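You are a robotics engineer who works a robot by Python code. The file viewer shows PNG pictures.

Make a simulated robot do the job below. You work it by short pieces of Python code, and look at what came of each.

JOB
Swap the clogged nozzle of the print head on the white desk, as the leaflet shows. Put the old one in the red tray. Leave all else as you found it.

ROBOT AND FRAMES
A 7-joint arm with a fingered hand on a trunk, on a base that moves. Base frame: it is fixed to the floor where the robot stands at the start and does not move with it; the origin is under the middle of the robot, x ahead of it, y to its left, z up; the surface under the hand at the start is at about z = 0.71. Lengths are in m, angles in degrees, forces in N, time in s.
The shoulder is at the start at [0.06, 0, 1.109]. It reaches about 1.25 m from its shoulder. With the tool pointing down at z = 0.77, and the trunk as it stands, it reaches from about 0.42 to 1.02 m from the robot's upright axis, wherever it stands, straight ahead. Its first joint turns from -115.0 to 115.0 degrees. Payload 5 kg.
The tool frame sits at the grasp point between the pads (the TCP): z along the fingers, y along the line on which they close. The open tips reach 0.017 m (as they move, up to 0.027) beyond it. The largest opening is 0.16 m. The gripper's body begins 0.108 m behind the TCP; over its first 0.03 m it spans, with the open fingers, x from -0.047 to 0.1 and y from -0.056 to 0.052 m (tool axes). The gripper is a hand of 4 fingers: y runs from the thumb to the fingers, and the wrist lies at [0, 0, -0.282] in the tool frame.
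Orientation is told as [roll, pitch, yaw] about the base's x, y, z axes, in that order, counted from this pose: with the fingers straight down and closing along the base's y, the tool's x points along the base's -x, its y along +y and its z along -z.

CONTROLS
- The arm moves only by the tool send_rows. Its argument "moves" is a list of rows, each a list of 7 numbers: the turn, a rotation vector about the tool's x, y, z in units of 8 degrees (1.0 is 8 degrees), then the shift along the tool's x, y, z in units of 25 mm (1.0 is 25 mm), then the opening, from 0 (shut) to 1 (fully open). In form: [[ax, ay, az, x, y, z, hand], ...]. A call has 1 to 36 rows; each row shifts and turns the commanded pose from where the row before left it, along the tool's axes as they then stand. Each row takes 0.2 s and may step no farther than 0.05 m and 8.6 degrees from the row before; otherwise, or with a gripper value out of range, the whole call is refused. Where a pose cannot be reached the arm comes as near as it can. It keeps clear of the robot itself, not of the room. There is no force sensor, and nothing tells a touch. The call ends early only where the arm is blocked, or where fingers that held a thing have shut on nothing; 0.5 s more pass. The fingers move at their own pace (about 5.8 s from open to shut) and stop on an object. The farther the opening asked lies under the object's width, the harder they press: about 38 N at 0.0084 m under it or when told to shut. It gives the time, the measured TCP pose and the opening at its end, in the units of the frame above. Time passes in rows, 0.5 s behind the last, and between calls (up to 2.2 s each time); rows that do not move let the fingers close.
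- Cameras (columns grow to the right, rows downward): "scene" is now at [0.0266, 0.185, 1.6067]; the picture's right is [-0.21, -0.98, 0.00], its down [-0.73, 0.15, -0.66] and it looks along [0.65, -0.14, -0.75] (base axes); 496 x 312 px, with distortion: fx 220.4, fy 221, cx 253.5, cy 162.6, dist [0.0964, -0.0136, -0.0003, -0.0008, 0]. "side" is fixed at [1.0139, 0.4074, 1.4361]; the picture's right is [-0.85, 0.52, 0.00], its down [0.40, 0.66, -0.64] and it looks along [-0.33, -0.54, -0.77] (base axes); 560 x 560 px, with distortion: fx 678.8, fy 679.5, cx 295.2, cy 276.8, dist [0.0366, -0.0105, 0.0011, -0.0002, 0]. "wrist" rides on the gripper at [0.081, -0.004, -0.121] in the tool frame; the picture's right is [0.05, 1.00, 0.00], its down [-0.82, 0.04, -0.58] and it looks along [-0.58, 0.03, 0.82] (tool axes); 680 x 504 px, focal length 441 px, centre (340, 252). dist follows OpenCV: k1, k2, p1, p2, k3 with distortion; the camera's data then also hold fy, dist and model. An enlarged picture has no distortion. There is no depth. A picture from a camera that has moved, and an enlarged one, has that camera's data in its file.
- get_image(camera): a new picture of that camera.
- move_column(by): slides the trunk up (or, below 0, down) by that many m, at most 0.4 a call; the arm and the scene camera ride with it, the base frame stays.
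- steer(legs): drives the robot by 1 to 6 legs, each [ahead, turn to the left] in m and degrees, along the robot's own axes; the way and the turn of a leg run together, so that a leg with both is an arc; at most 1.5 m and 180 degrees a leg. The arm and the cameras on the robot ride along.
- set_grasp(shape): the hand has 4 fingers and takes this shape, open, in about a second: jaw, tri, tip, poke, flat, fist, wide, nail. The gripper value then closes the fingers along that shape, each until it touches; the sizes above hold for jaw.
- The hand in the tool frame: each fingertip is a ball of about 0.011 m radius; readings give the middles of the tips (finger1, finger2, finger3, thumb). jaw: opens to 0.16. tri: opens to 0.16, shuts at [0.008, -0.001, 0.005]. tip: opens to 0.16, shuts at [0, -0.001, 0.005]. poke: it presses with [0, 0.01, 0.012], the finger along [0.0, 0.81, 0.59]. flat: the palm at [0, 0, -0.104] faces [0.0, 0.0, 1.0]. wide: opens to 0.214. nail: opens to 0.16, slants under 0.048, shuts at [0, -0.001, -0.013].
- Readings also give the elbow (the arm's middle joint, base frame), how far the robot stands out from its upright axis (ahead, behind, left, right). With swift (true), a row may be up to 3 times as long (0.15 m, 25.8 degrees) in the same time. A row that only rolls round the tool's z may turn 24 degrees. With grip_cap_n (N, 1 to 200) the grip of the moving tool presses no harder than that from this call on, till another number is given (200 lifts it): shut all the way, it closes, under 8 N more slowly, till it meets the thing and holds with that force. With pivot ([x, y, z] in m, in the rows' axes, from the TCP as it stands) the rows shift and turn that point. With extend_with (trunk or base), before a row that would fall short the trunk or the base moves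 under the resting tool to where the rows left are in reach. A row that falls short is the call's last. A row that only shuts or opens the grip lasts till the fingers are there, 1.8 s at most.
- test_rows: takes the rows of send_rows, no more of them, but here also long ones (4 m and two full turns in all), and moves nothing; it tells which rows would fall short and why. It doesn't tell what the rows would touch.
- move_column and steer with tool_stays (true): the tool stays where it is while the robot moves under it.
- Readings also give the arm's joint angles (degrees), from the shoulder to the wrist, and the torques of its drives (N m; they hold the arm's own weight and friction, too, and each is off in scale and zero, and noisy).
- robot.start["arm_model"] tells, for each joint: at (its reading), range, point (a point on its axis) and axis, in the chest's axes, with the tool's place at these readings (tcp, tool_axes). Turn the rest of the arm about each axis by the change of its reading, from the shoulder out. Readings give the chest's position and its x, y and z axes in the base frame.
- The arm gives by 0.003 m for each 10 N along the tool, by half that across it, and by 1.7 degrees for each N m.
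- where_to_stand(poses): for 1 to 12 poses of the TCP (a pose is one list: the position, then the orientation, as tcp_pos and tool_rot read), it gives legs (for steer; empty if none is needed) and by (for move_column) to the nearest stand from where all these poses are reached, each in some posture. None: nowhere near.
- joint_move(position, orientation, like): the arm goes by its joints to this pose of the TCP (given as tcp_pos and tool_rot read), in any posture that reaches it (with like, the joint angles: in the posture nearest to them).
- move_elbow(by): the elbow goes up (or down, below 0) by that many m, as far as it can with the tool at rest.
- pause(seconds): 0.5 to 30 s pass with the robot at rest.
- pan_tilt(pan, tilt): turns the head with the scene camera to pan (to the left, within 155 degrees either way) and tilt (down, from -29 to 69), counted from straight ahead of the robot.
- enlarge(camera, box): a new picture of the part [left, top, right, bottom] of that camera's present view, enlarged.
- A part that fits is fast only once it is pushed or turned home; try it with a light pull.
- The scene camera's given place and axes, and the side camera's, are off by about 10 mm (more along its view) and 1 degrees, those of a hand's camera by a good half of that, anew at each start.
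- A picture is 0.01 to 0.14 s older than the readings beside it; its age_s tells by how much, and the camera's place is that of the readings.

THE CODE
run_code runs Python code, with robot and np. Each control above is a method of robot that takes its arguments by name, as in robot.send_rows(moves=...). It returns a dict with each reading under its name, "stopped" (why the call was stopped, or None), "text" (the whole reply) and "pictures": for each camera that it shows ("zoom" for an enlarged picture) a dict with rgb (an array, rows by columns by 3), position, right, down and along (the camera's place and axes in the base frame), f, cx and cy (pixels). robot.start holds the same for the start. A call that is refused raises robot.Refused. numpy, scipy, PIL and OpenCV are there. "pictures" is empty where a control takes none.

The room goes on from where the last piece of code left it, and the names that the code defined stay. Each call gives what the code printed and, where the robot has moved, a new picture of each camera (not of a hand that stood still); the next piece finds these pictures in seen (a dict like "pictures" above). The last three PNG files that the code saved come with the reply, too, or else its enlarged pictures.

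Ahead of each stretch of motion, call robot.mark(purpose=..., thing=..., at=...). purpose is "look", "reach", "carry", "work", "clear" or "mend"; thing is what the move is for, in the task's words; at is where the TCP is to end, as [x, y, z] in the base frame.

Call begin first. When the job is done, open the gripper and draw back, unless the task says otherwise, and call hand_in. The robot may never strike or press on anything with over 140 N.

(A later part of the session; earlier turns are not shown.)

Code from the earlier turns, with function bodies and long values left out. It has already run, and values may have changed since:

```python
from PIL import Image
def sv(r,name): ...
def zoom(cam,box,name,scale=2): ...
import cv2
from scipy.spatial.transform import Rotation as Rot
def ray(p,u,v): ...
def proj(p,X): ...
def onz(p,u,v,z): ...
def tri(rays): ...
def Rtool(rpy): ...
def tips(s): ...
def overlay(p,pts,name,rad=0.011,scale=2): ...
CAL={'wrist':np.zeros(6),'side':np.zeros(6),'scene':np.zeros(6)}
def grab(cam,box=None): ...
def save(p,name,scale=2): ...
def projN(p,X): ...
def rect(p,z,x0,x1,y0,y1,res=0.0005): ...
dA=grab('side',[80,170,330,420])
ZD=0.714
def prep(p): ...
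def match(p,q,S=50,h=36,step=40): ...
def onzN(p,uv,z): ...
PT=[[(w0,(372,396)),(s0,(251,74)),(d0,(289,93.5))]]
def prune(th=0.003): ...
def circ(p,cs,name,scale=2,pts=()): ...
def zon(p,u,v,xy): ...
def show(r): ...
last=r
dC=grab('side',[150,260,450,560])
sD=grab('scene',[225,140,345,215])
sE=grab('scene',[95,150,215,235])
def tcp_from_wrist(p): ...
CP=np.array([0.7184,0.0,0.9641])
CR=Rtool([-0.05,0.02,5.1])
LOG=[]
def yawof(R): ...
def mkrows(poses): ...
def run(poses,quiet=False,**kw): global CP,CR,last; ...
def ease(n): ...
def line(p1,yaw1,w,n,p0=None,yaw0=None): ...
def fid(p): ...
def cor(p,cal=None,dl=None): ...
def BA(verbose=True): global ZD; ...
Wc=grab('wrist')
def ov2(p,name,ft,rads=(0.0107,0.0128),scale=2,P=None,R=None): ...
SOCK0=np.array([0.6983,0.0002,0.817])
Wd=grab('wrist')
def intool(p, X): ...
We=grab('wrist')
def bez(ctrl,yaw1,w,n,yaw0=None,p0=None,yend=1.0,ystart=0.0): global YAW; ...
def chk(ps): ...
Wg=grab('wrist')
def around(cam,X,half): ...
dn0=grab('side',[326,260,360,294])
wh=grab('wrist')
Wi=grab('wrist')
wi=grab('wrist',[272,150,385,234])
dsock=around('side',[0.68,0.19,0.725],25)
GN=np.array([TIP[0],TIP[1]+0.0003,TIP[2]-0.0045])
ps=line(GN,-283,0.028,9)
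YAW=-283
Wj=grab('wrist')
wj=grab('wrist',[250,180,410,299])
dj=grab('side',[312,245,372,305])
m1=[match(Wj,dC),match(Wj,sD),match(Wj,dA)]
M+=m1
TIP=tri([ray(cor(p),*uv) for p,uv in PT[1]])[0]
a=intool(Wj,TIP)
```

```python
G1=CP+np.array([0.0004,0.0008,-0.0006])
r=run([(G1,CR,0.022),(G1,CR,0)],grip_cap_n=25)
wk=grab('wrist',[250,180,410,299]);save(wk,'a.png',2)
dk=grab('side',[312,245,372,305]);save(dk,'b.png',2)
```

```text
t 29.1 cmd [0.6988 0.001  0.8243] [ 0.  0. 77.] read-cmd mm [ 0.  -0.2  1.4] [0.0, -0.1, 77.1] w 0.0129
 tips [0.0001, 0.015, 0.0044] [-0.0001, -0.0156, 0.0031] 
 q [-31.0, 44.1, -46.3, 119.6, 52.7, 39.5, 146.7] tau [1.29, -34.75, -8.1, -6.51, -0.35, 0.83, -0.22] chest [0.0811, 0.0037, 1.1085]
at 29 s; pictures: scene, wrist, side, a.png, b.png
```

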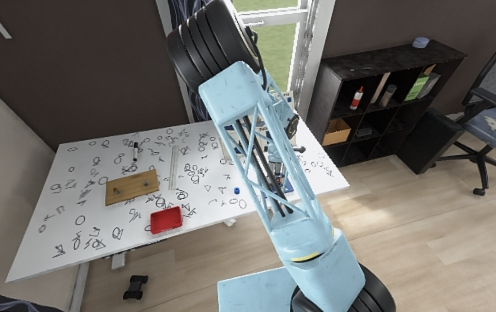

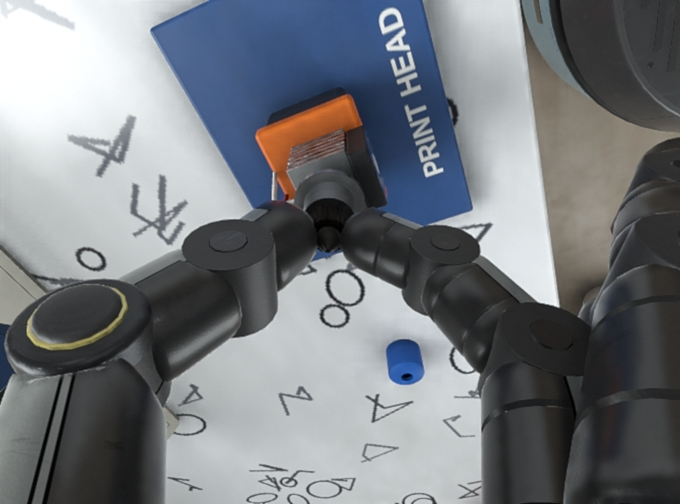

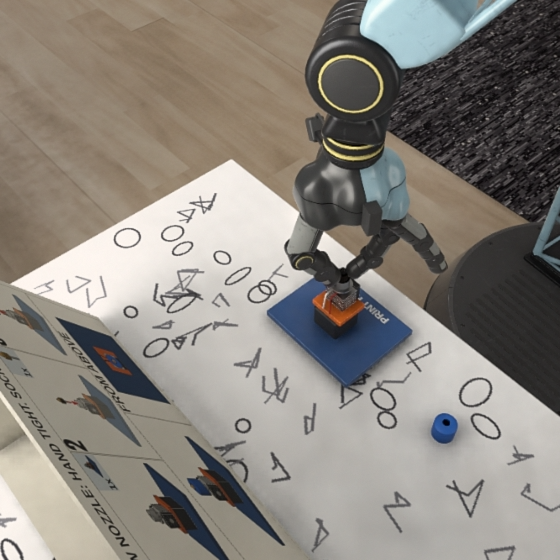

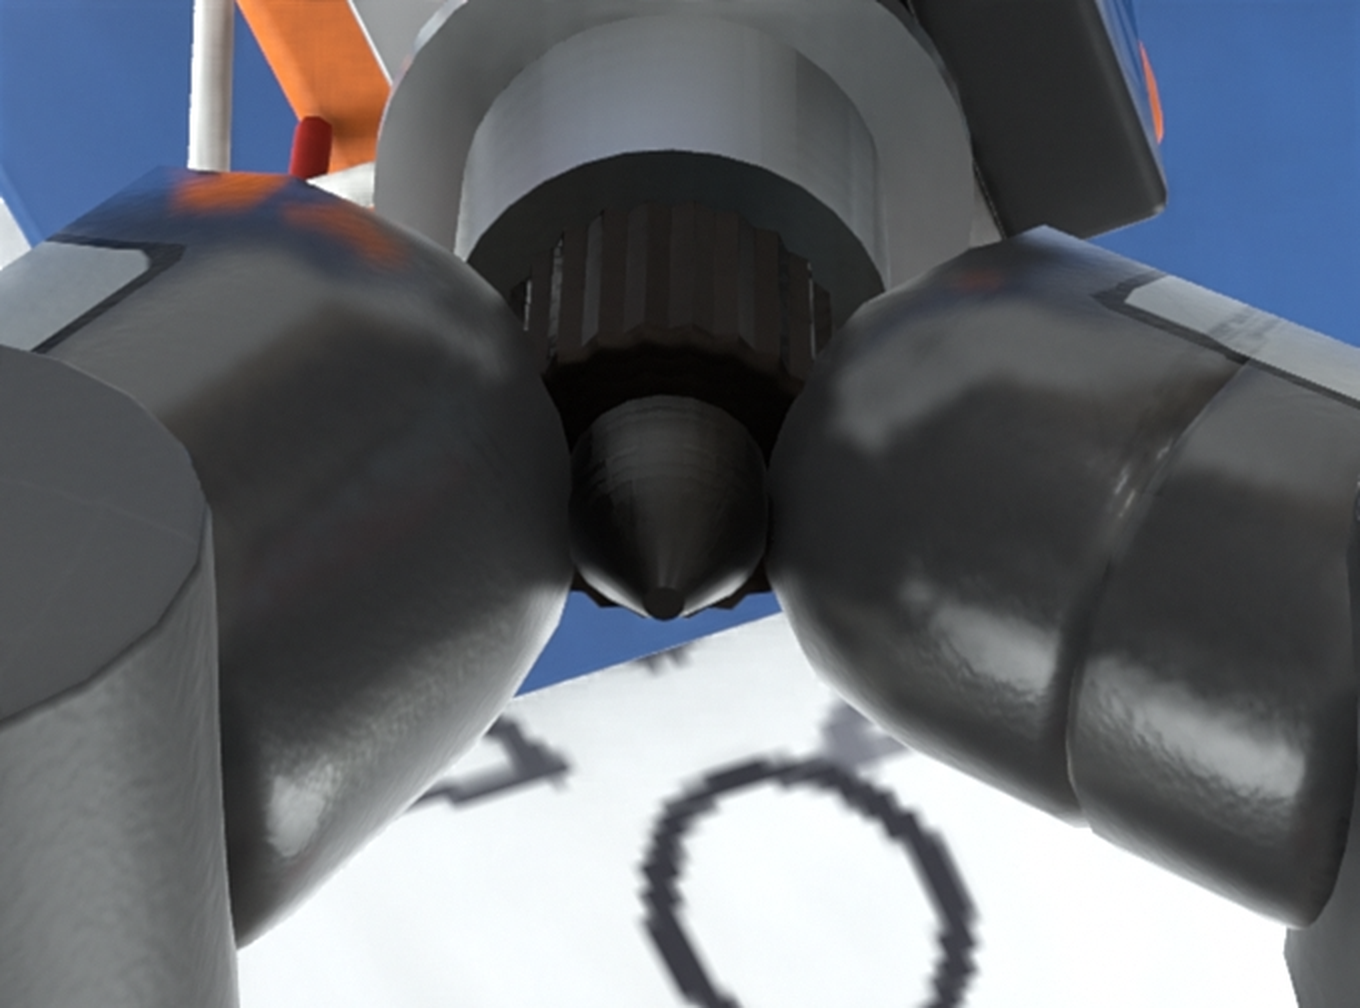

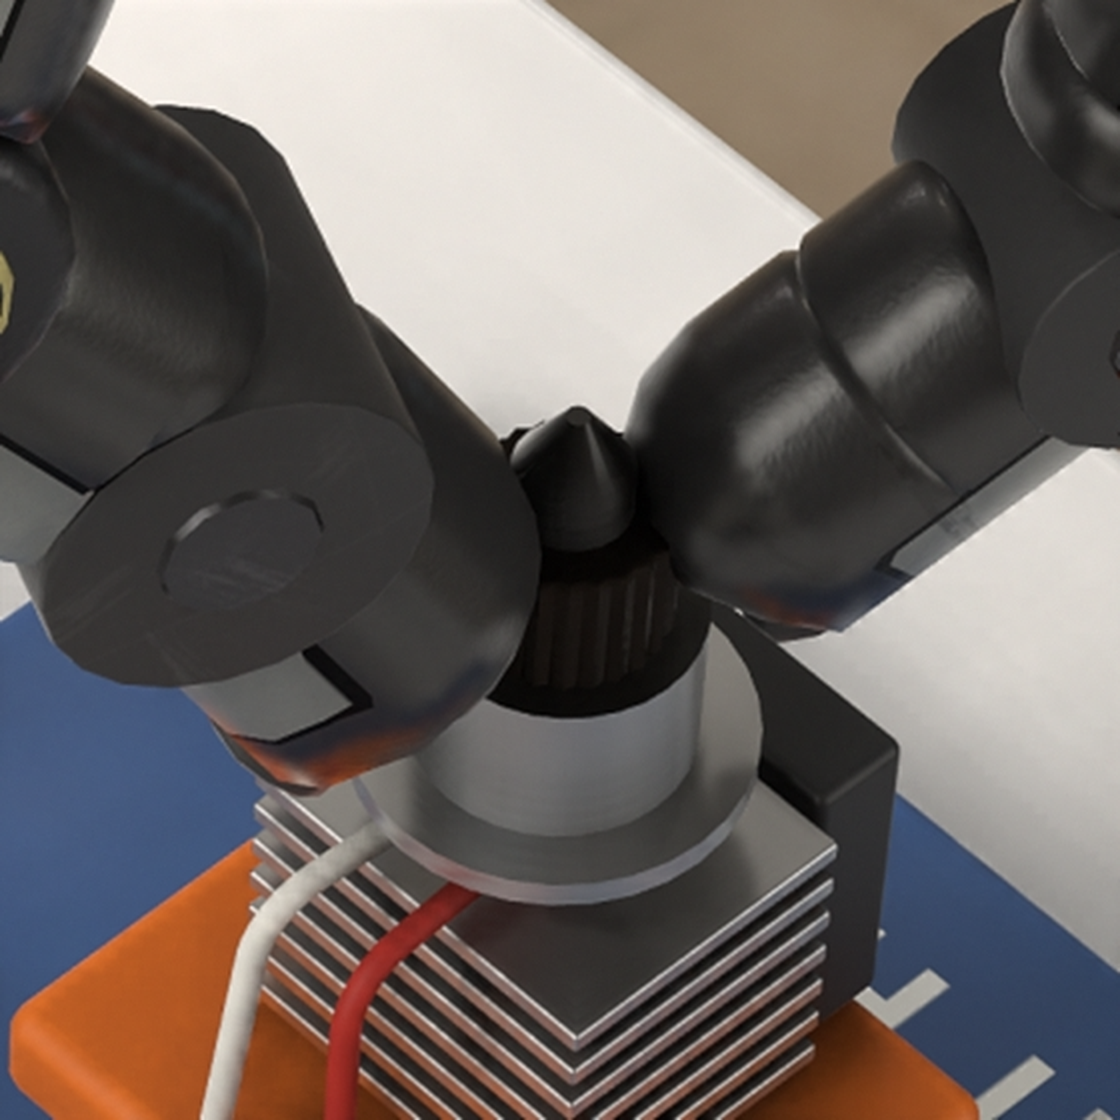

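```python
robot.mark(purpose='work',thing='clogged nozzle: unscrew it',at=(G1+[0,0,0.003]).tolist())
def turn(d,dp,step=8.2,w=0):
    n=int(np.ceil(abs(d)/step))
    return [(CP+np.array(dp)*(i+1)/n,Rtool([0,0,YAW+d*(i+1)/n]),w) for i in range(n)]
ps=turn(97.5,[-0.0004,-0.0004,0.0008]);r=run(ps);YAW+=97.5
Wl=grab('wrist');wl=grab('wrist',[250,180,410,299]);save(wl,'a.png',2)
dl_=grab('side',[312,245,372,305]);save(dl_,'b.png',2)
try: print(robot.test_rows(moves=[[0,0,-2,0,0,-0.005,0]])['text'])
except Exception as e: print(e)
```

```text
t 31.9 cmd [0.6984 0.0006 0.8251] [  0.    0.  174.5] read-cmd mm [1.1 0.8 1.1] [0.0, -0.1, 174.7] w 0.0118
 tips [0.0007, 0.0142, 0.0046] [-0.0002, -0.0149, 0.0028] 
 q [-13.8, 36.2, -24.1, 119.5, 28.8, 30.2, 69.0] tau [2.42, -36.58, -5.11, -10.69, -0.35, -0.83, -0.13] chest [0.0808, 0.0039, 1.1085]
every row is in reach
fingertips at the last pose, as now bent (base frame): [[0.748, -0.097, 0.825], [0.702, -0.014, 0.821], [0.688, -0.103, 0.823], [0.697, 0.015, 0.823]]
at 32 s; pictures: scene, wrist, side, a.png, b.png
```

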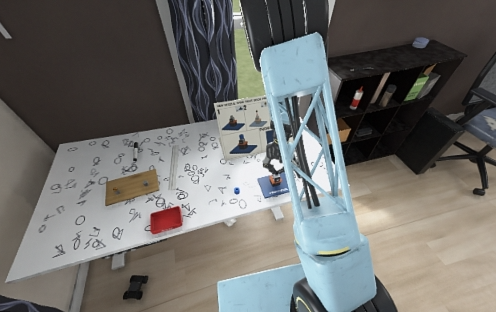

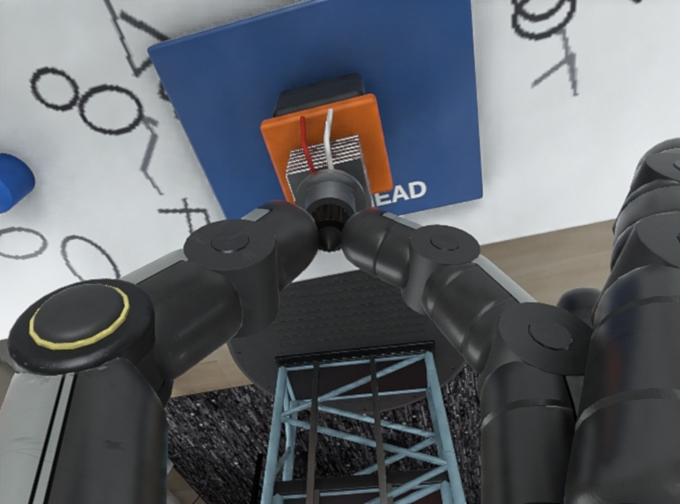

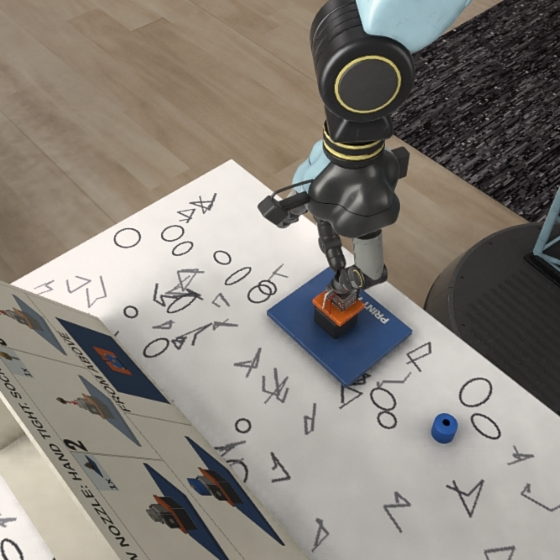

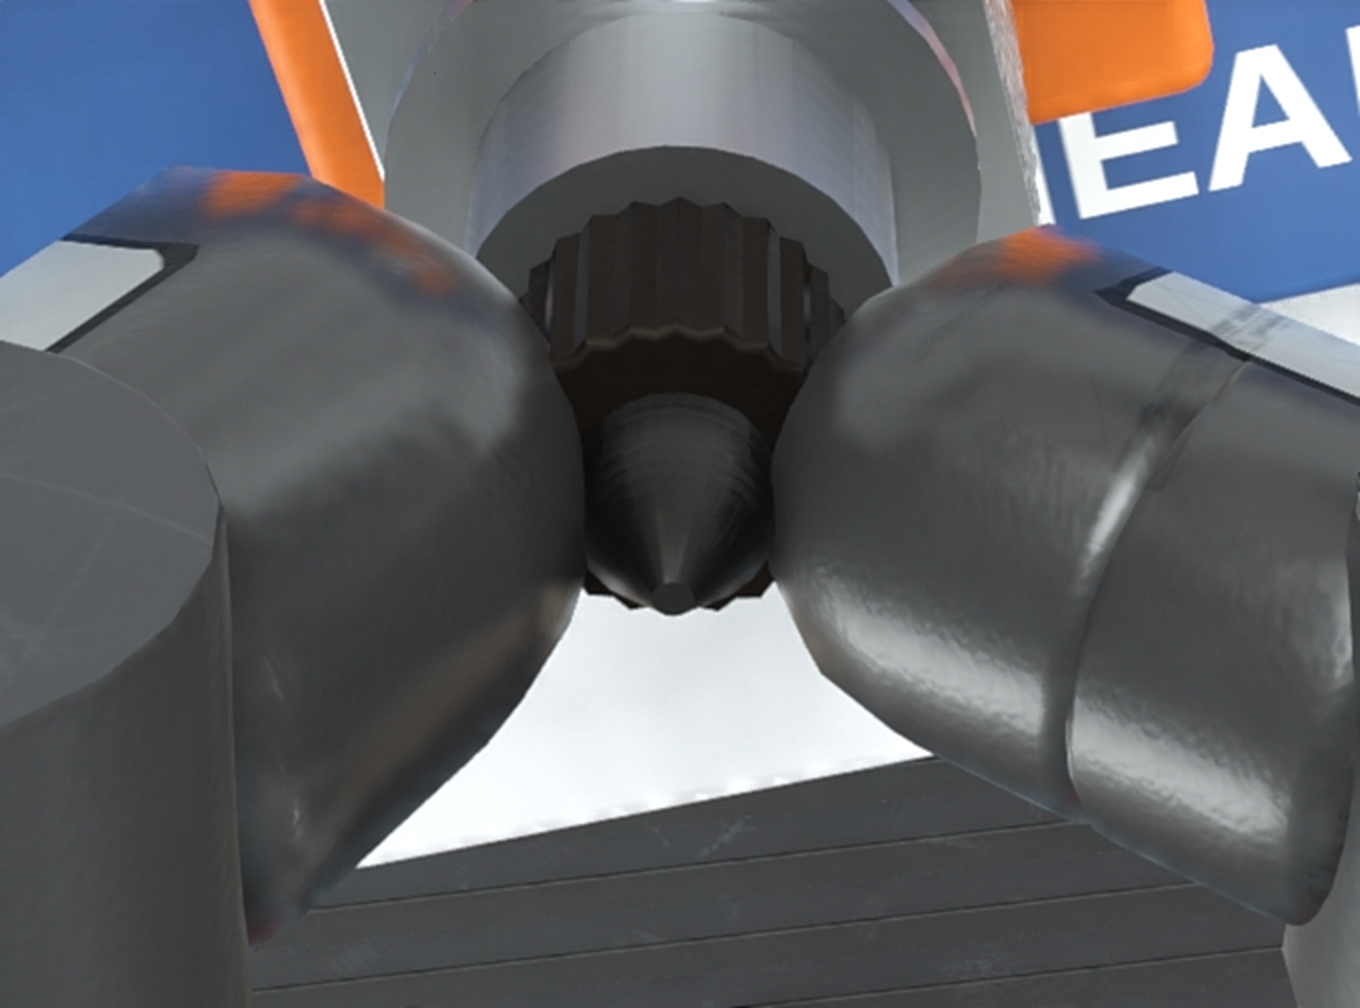

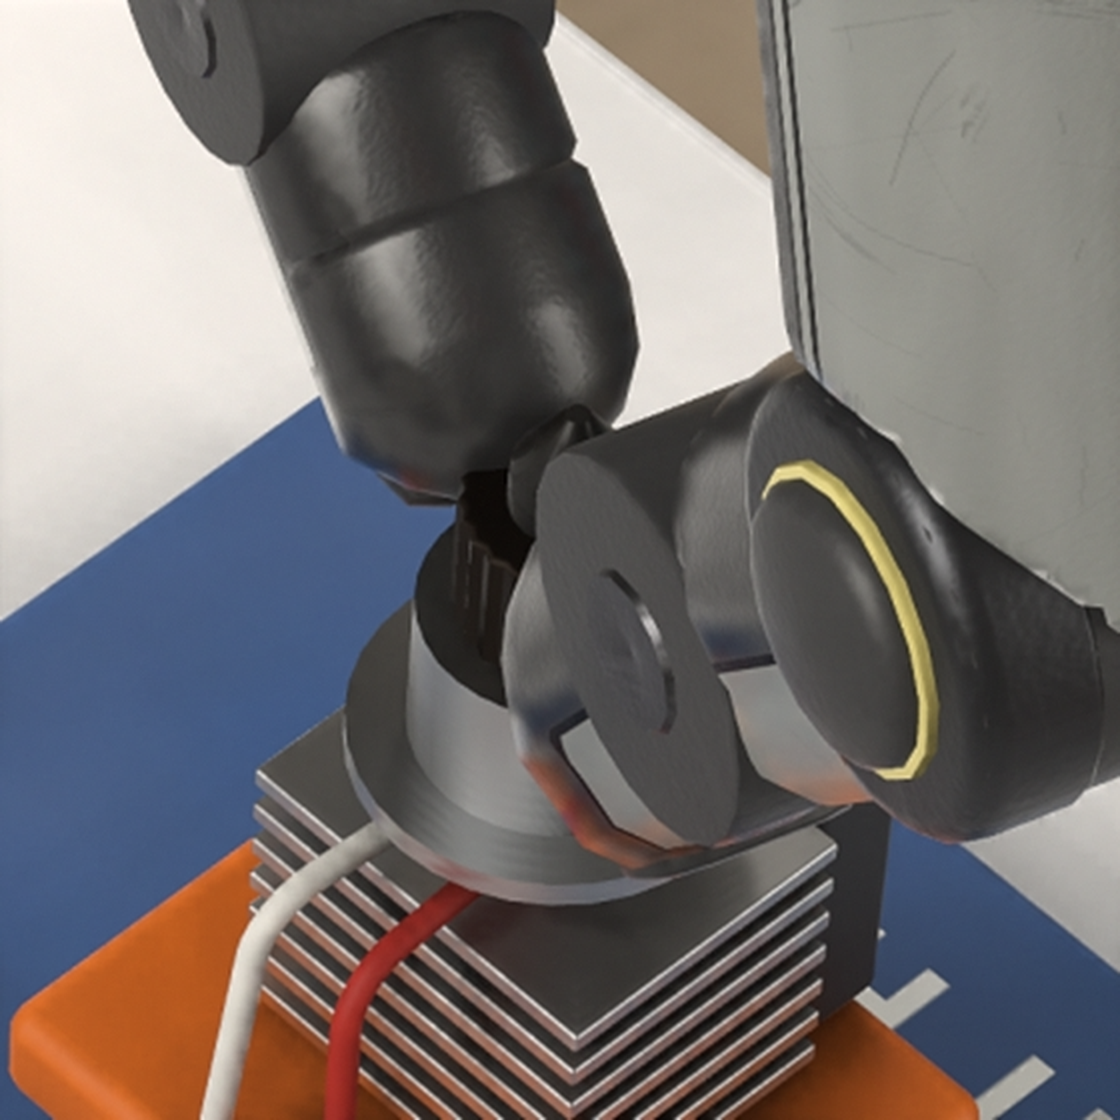

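```python
def crop(p,box,s=6,g=0.6):
    a=p['rgb'][box[1]:box[3],box[0]:box[2]].astype(np.float32)/255
    return cv2.resize((a**g*255).astype(np.uint8),None,fx=s,fy=s,interpolation=cv2.INTER_CUBIC)
dn2=grab('side',[326,260,360,294])
Image.fromarray(np.hstack([crop(dn0,(140,100,320,390),4),crop(dn2,(140,100,320,390),4)])).save('a.png')
Image.fromarray(np.hstack([crop(wk,(250,60,430,320),4),crop(wl,(255,58,435,318),4)])).save('b.png')
```

```text
at 32 s; pictures: a.png, b.png
```

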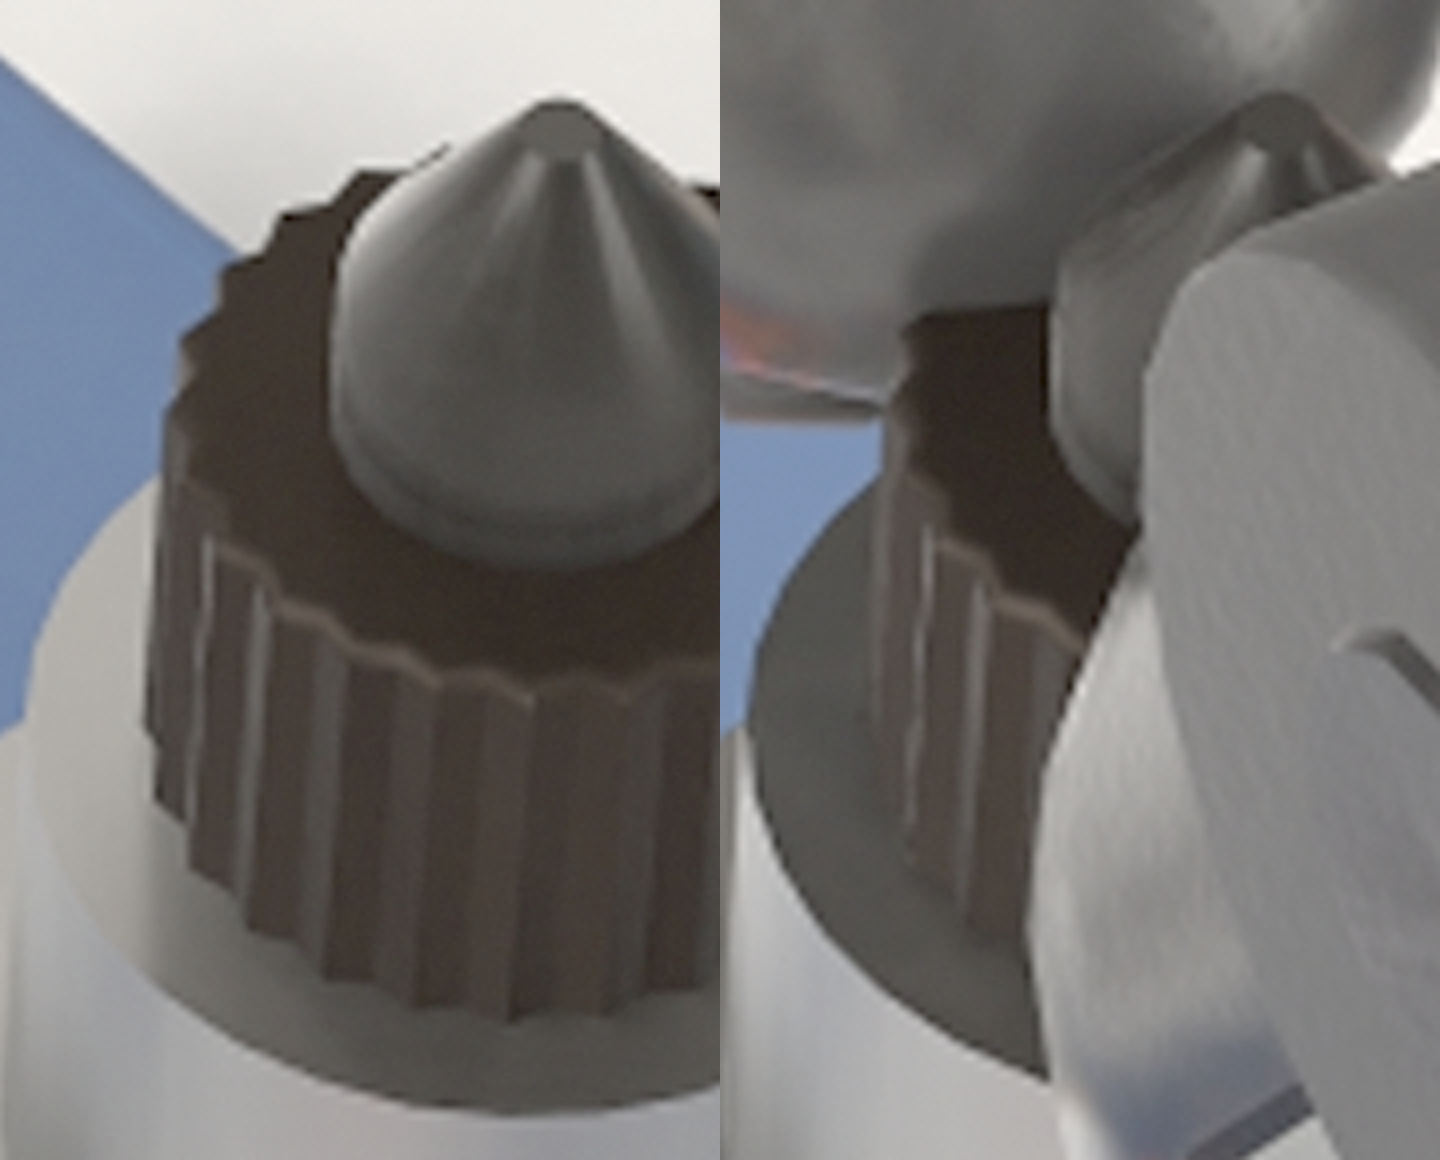

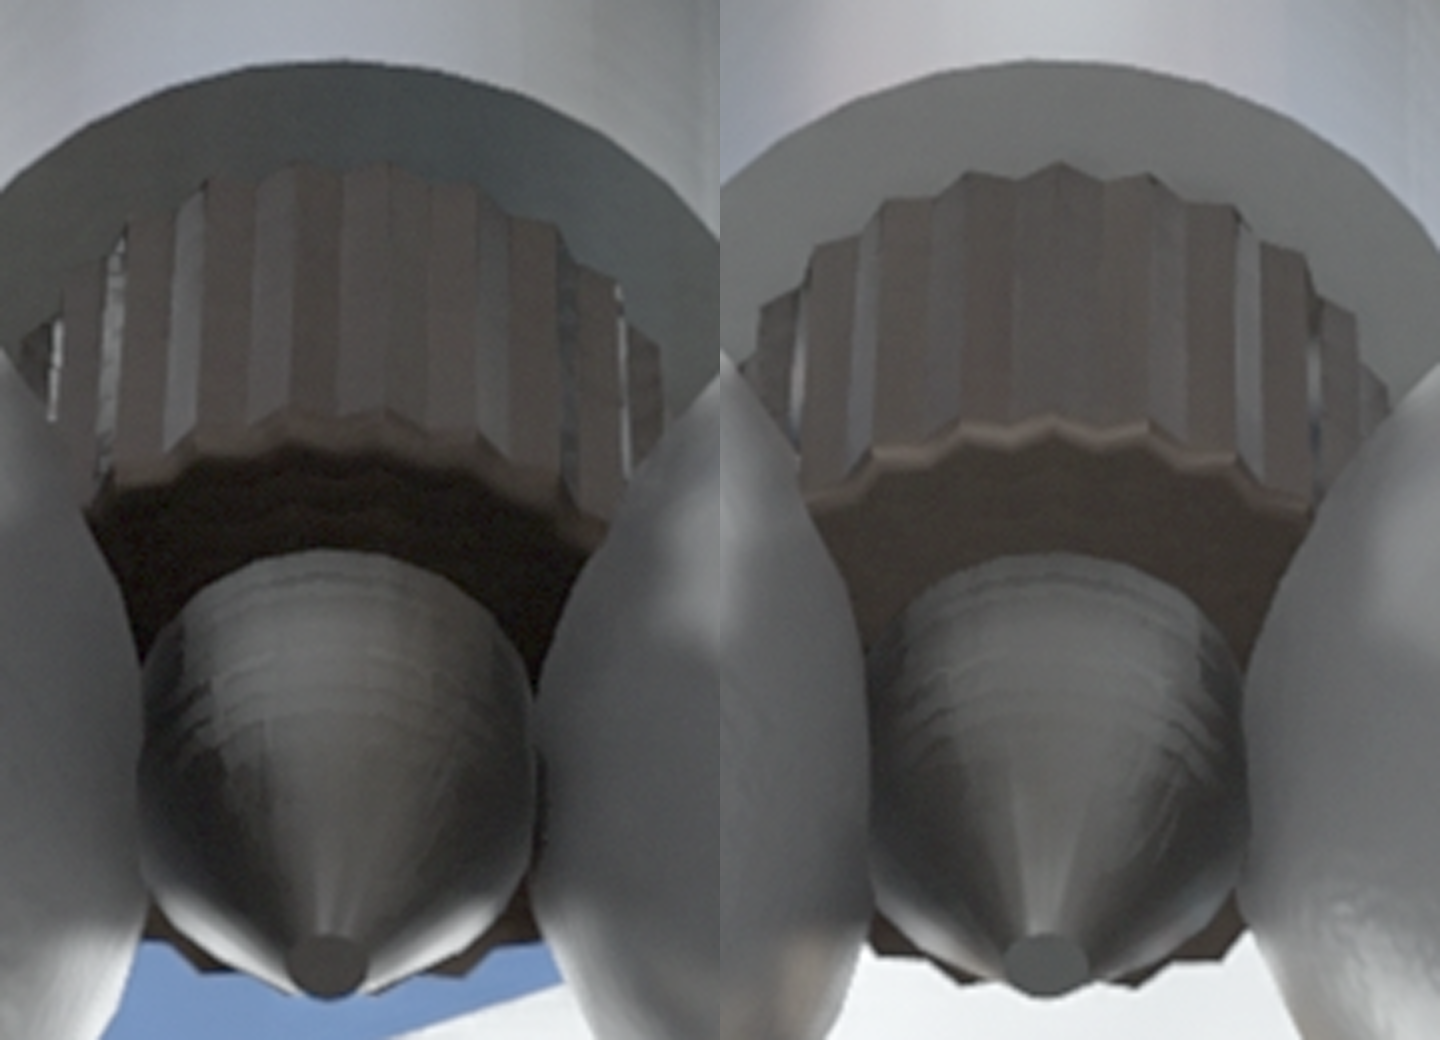

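```python
ps=turn(52.5,[0,-0.0002,0.0001],step=13.2);r=run(ps);YAW+=52.5
wm=grab('wrist',[250,180,410,299]);dn3=grab('side',[326,260,360,294])
Image.fromarray(np.hstack([crop(dn0,(140,100,400,390),3),crop(dn3,(140,100,400,390),3)])).save('a.png')
Image.fromarray(np.hstack([crop(wl,(255,58,435,318),4),crop(wm,(255,58,435,318),4)])).save('b.png')
```

```text
t 33.0 cmd [0.6984 0.0004 0.8252] [   0.    0. -133.] read-cmd mm [-0.5 -0.  -0.7] [-0.1, 0.1, -132.7] w 0.0117
 tips [0.0007, 0.0142, 0.0046] [-0.0002, -0.0149, 0.0028] 
 q [-2.9, 34.2, -10.9, 119.6, 13.8, 27.4, 29.5] tau [0.75, -36.46, -1.13, -11.94, 0.06, -1.34, -0.13] chest [0.0805, 0.0032, 1.1086]
at 33 s; pictures: scene, wrist, side, a.png, b.png
```

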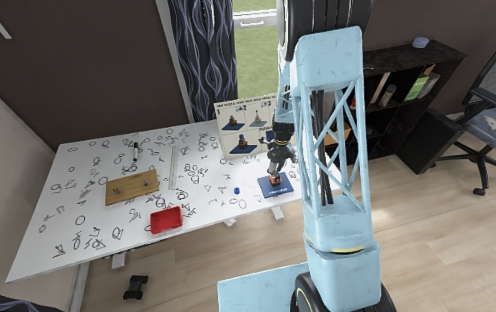

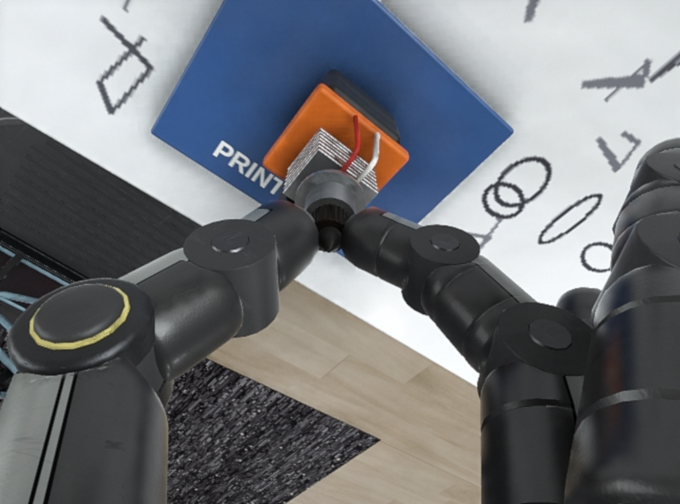

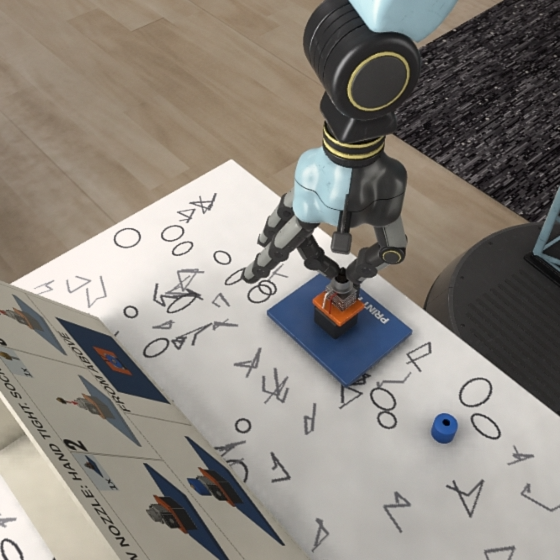

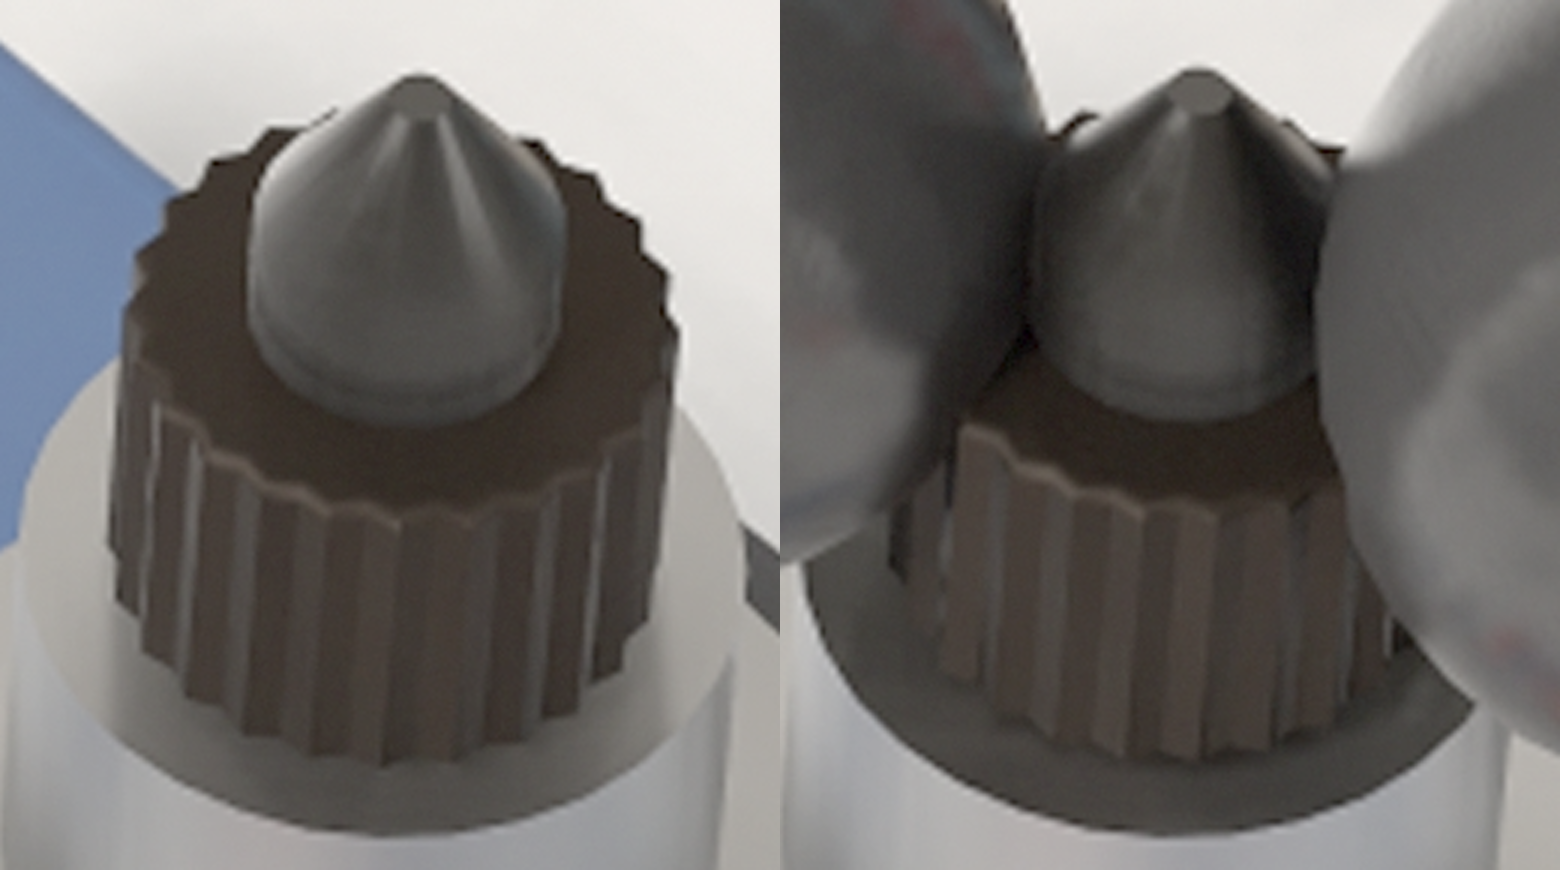

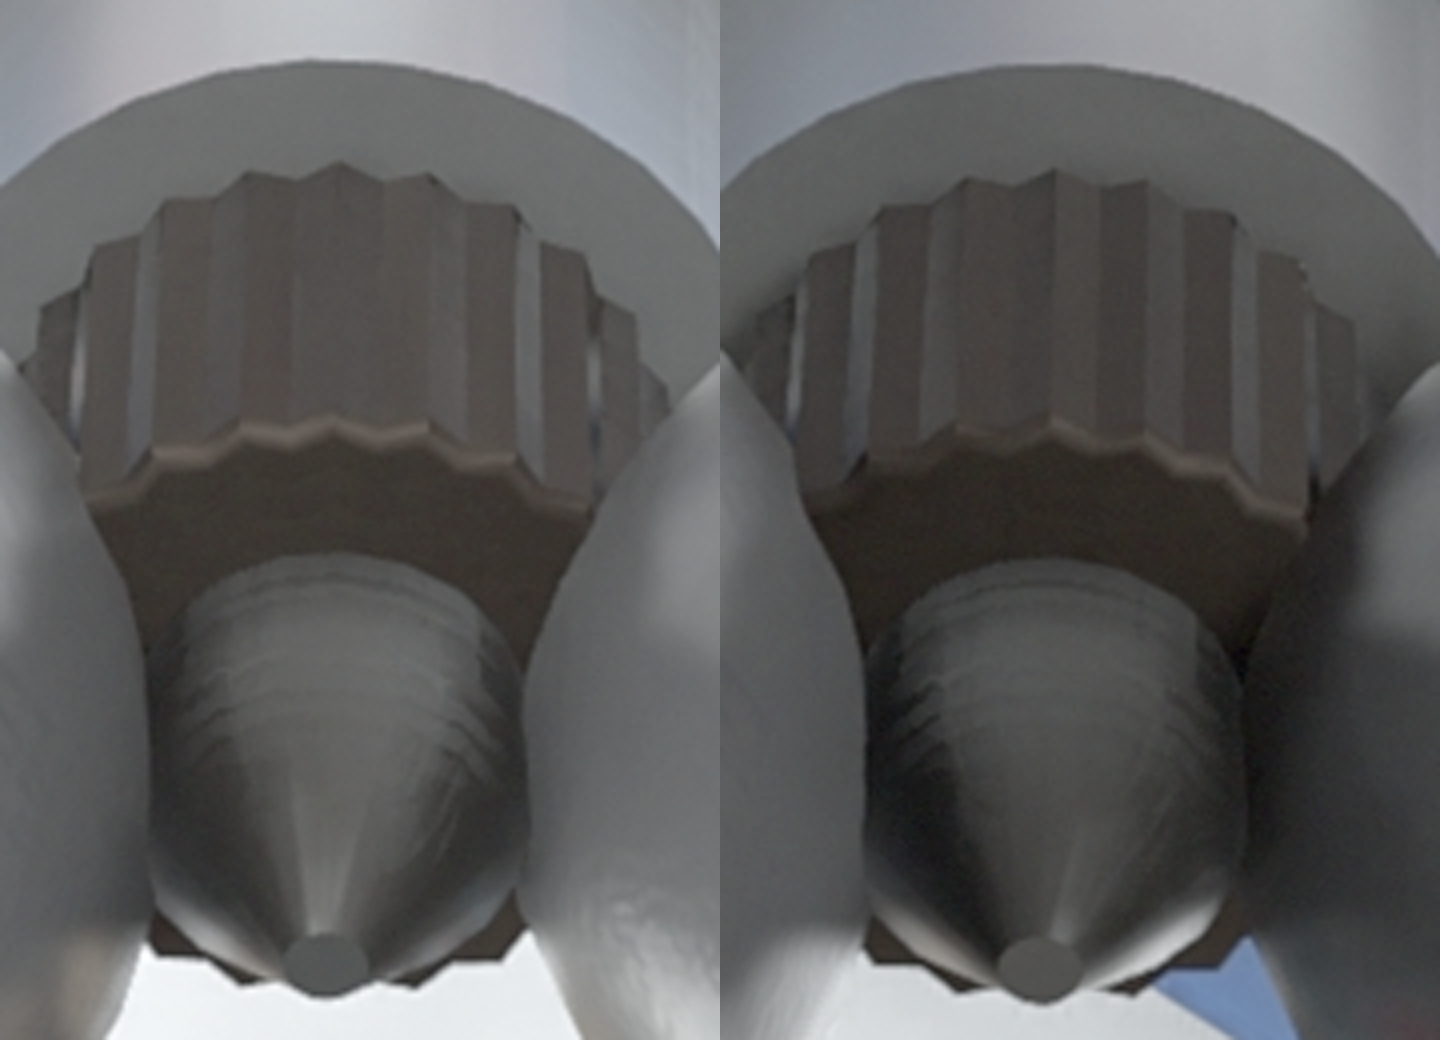

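```python
AM=robot.start['arm_model']
def fk(q):
    T=np.eye(4);out=[]
    for a0,pt,ax,qi in zip(AM['at'],AM['point'],AM['axis'],q):
        pt=np.array(pt);ax=np.array(ax)/np.linalg.norm(ax)
        out.append((T[:3,:3]@pt+T[:3,3],T[:3,:3]@ax))
        R=Rot.from_rotvec(ax*np.radians(qi-a0)).as_matrix();Ti=np.eye(4);Ti[:3,:3]=R;Ti[:3,3]=pt-R@pt;T=T@Ti
    return out,T[:3,:3]@np.array(AM['tcp'])+T[:3,3]
RB=Rot.from_euler('z',5.1,degrees=True).as_matrix()
def jac(q):
    o,t=fk(q);return np.array([RB@np.cross(a,t-p) for p,a in o])
def side_force(r):
    J=jac(r['joint angles']);tau=np.array(r['joint torques'])
    idx=[0,4,5];b=(tau[idx]-np.array([1.1,0.0,0.33]))/np.array([0.6,0.08,0.1]);A=J[idx][:,:2]/np.array([0.6,0.08,0.1])[:,None]
    return np.linalg.lstsq(A,b,rcond=None)[0]
for l in LOG: print(side_force(l[2]).round(1),end=' ')
OFF=np.array([0,0.0007,0])
def turn2(d,AX,dz,step=13.5,w=0):
    n=int(np.ceil(abs(d)/step));out=[]
    a0=CP+CR@OFF
    for i in range(n):
        t=(i+1)/n;R=Rtool([0,0,YAW+d*t]);k=min(1,(i+1)/3)
        a=np.r_[a0[:2]+(np.array(AX)-a0[:2])*k,a0[2]+dz*t]
        out.append((a-R@OFF,R,w))
    return out
AX=[0.6981,0.0002]
ps=turn2(185,AX,0.002);r=run(ps);YAW+=185;print(side_force(r))
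wn=grab('wrist',[250,180,410,299]);dn4=grab('side',[326,260,360,294])
Image.fromarray(np.hstack([crop(dn0,(140,80,400,390),3),crop(dn4,(140,80,400,390),3)])).save('a.png')
Image.fromarray(np.hstack([crop(wm,(255,38,435,318),4),crop(wn,(255,38,435,318),4)])).save('b.png')
```

```text
[-0.3  0.1] [-0.2 -0.3] [-0.  -0.5] [0.5 0.3] [-0.1  0.5] [ 0.2 -0.1] [ 0.2 -0.2] [-0.5 -0.1] [-2.6 -0.1] [ 2.7 -3.7] [ 5.9 -0.6] t 36.1 cmd [ 0.6987 -0.0002  0.8272] [ 0.  0. 52.] read-cmd mm [ 1.6  0.1 -1.2] [0.1, -0.1, 52.3] w 0.0113
 tips [0.0007, 0.0142, 0.0046] [-0.0002, -0.0149, 0.0028] 
 q [34.2, 38.9, 34.5, 119.4, -39.8, 33.5, -108.4] tau [2.1, -34.36, 6.44, -6.48, -0.07, 1.3, -0.03] chest [0.081, 0.0035, 1.1086]
[-2.6349 -2.2021]
at 36 s; pictures: scene, wrist, side, a.png, b.png
```

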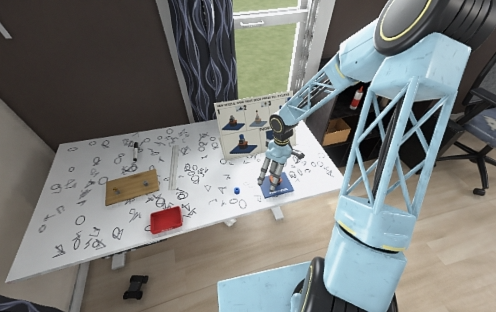

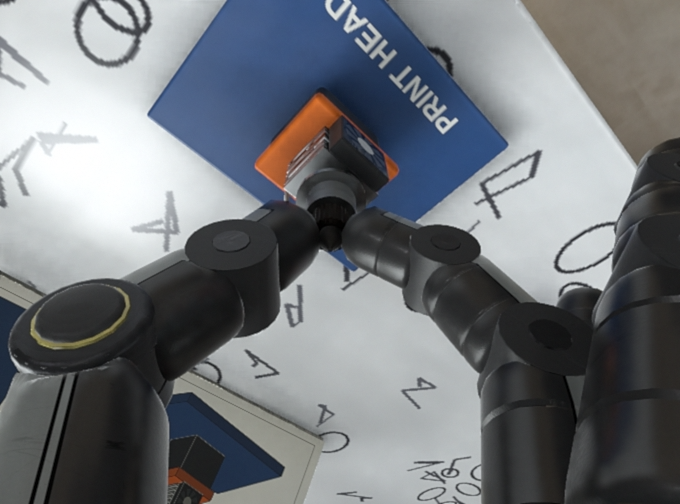

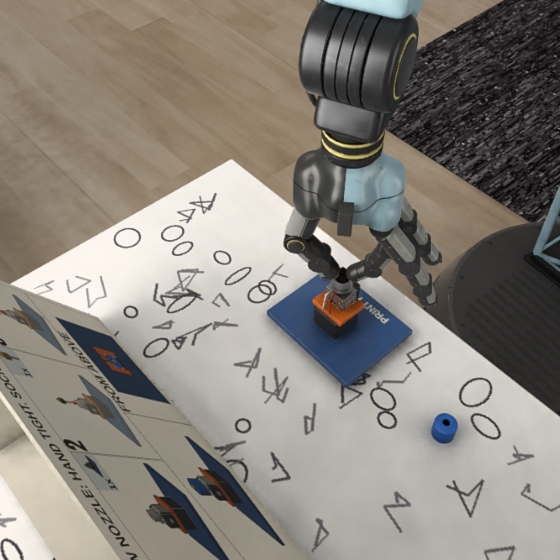

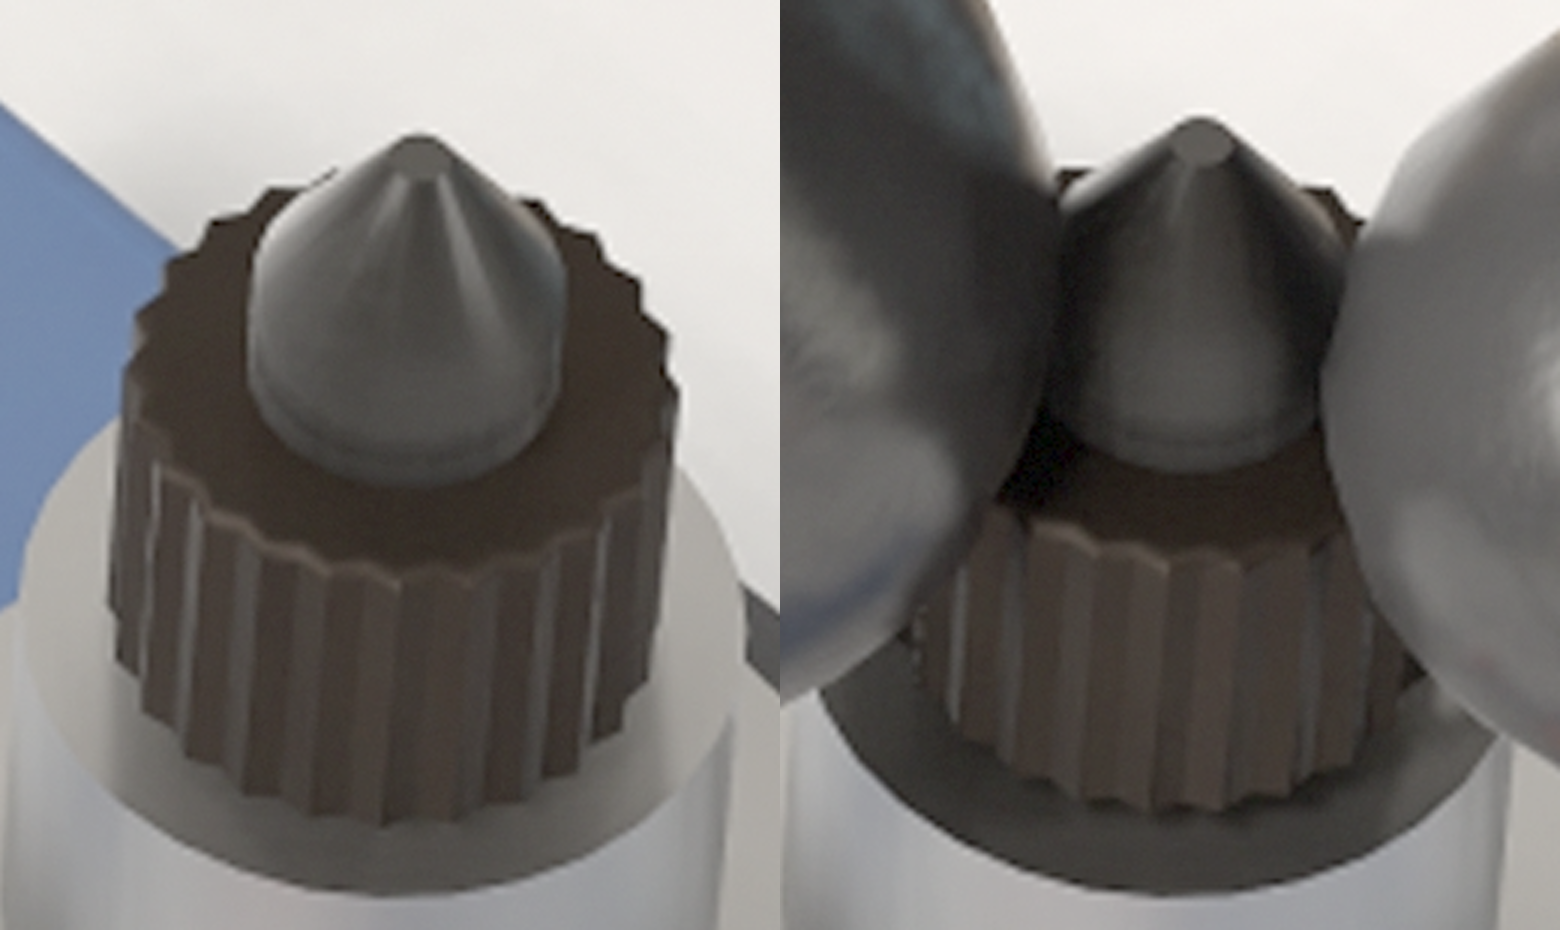

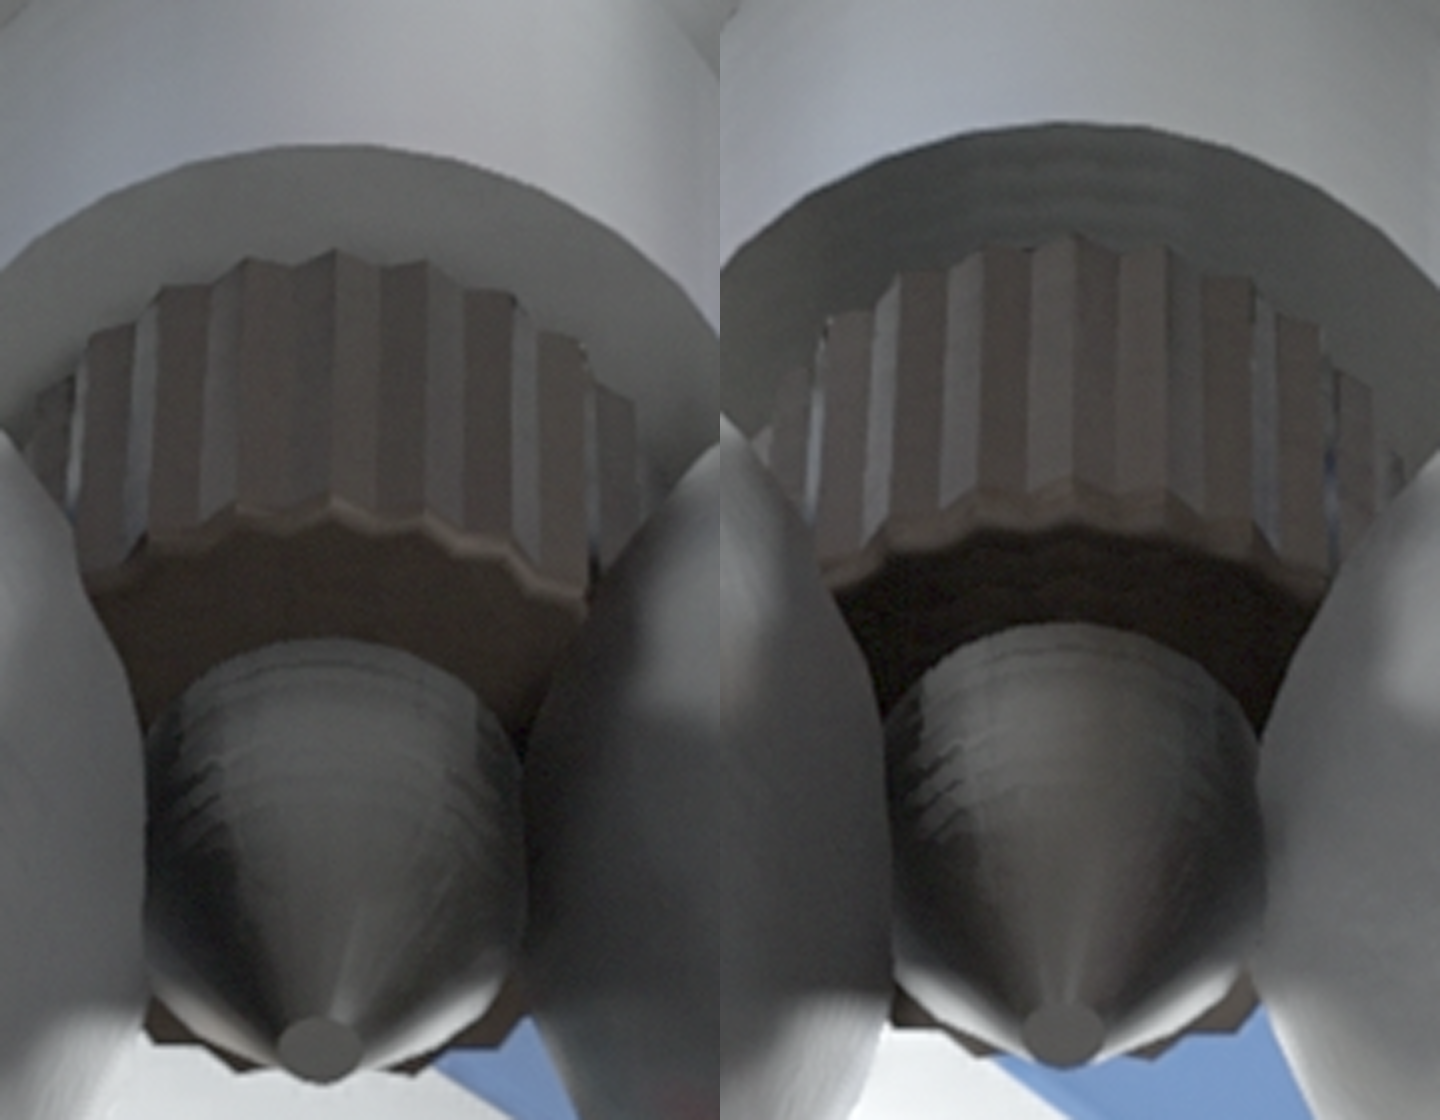

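```python
print([l for l in last['text'].split('\n') if 'allow' in l])
AX=[0.6983,0.0004]
ps=turn2(66,AX,0.0008,step=16.5);chk(ps);r=run(ps);YAW+=66;print(side_force(r))
wo=grab('wrist',[250,180,410,299]);dn5=grab('side',[326,260,360,294])
Image.fromarray(np.hstack([crop(dn4,(140,80,400,390),3),crop(dn5,(140,80,400,390),3)])).save('a.png')
Image.fromarray(np.hstack([crop(wn,(255,38,435,318),4),crop(wo,(255,38,435,318),4)])).save('b.png')
```

```text
["joints allow a turn about the tool's z of: [360.0, -90.0]"]
rows 4 max turn 16.500000000000025 max step 0.3546714083898052
every row is in reach
fingertips at the last pose, as now bent (base frame): [[0.622, -0.075, 0.827], [0.687, -0.006, 0.823], [0.598, -0.02, 0.825], [0.714, 0.008, 0.825]]
t 37.3 cmd [0.6989 0.0007 0.828 ] [  0.   0. 118.] read-cmd mm [1.8 0.1 0. ] [0.2, 0.0, 118.4] w 0.0109
 tips [0.0007, 0.0142, 0.0046] [0.0002, -0.0137, 0.0036] 
 q [44.6, 45.2, 48.8, 119.2, -53.9, 41.4, -163.2] tau [3.1, -34.03, 7.93, -7.91, -0.58, 0.56, -0.12] chest [0.0806, 0.0038, 1.1087]
[ 1.654  -2.8691]
at 37 s; pictures: scene, wrist, side, a.png, b.png
```

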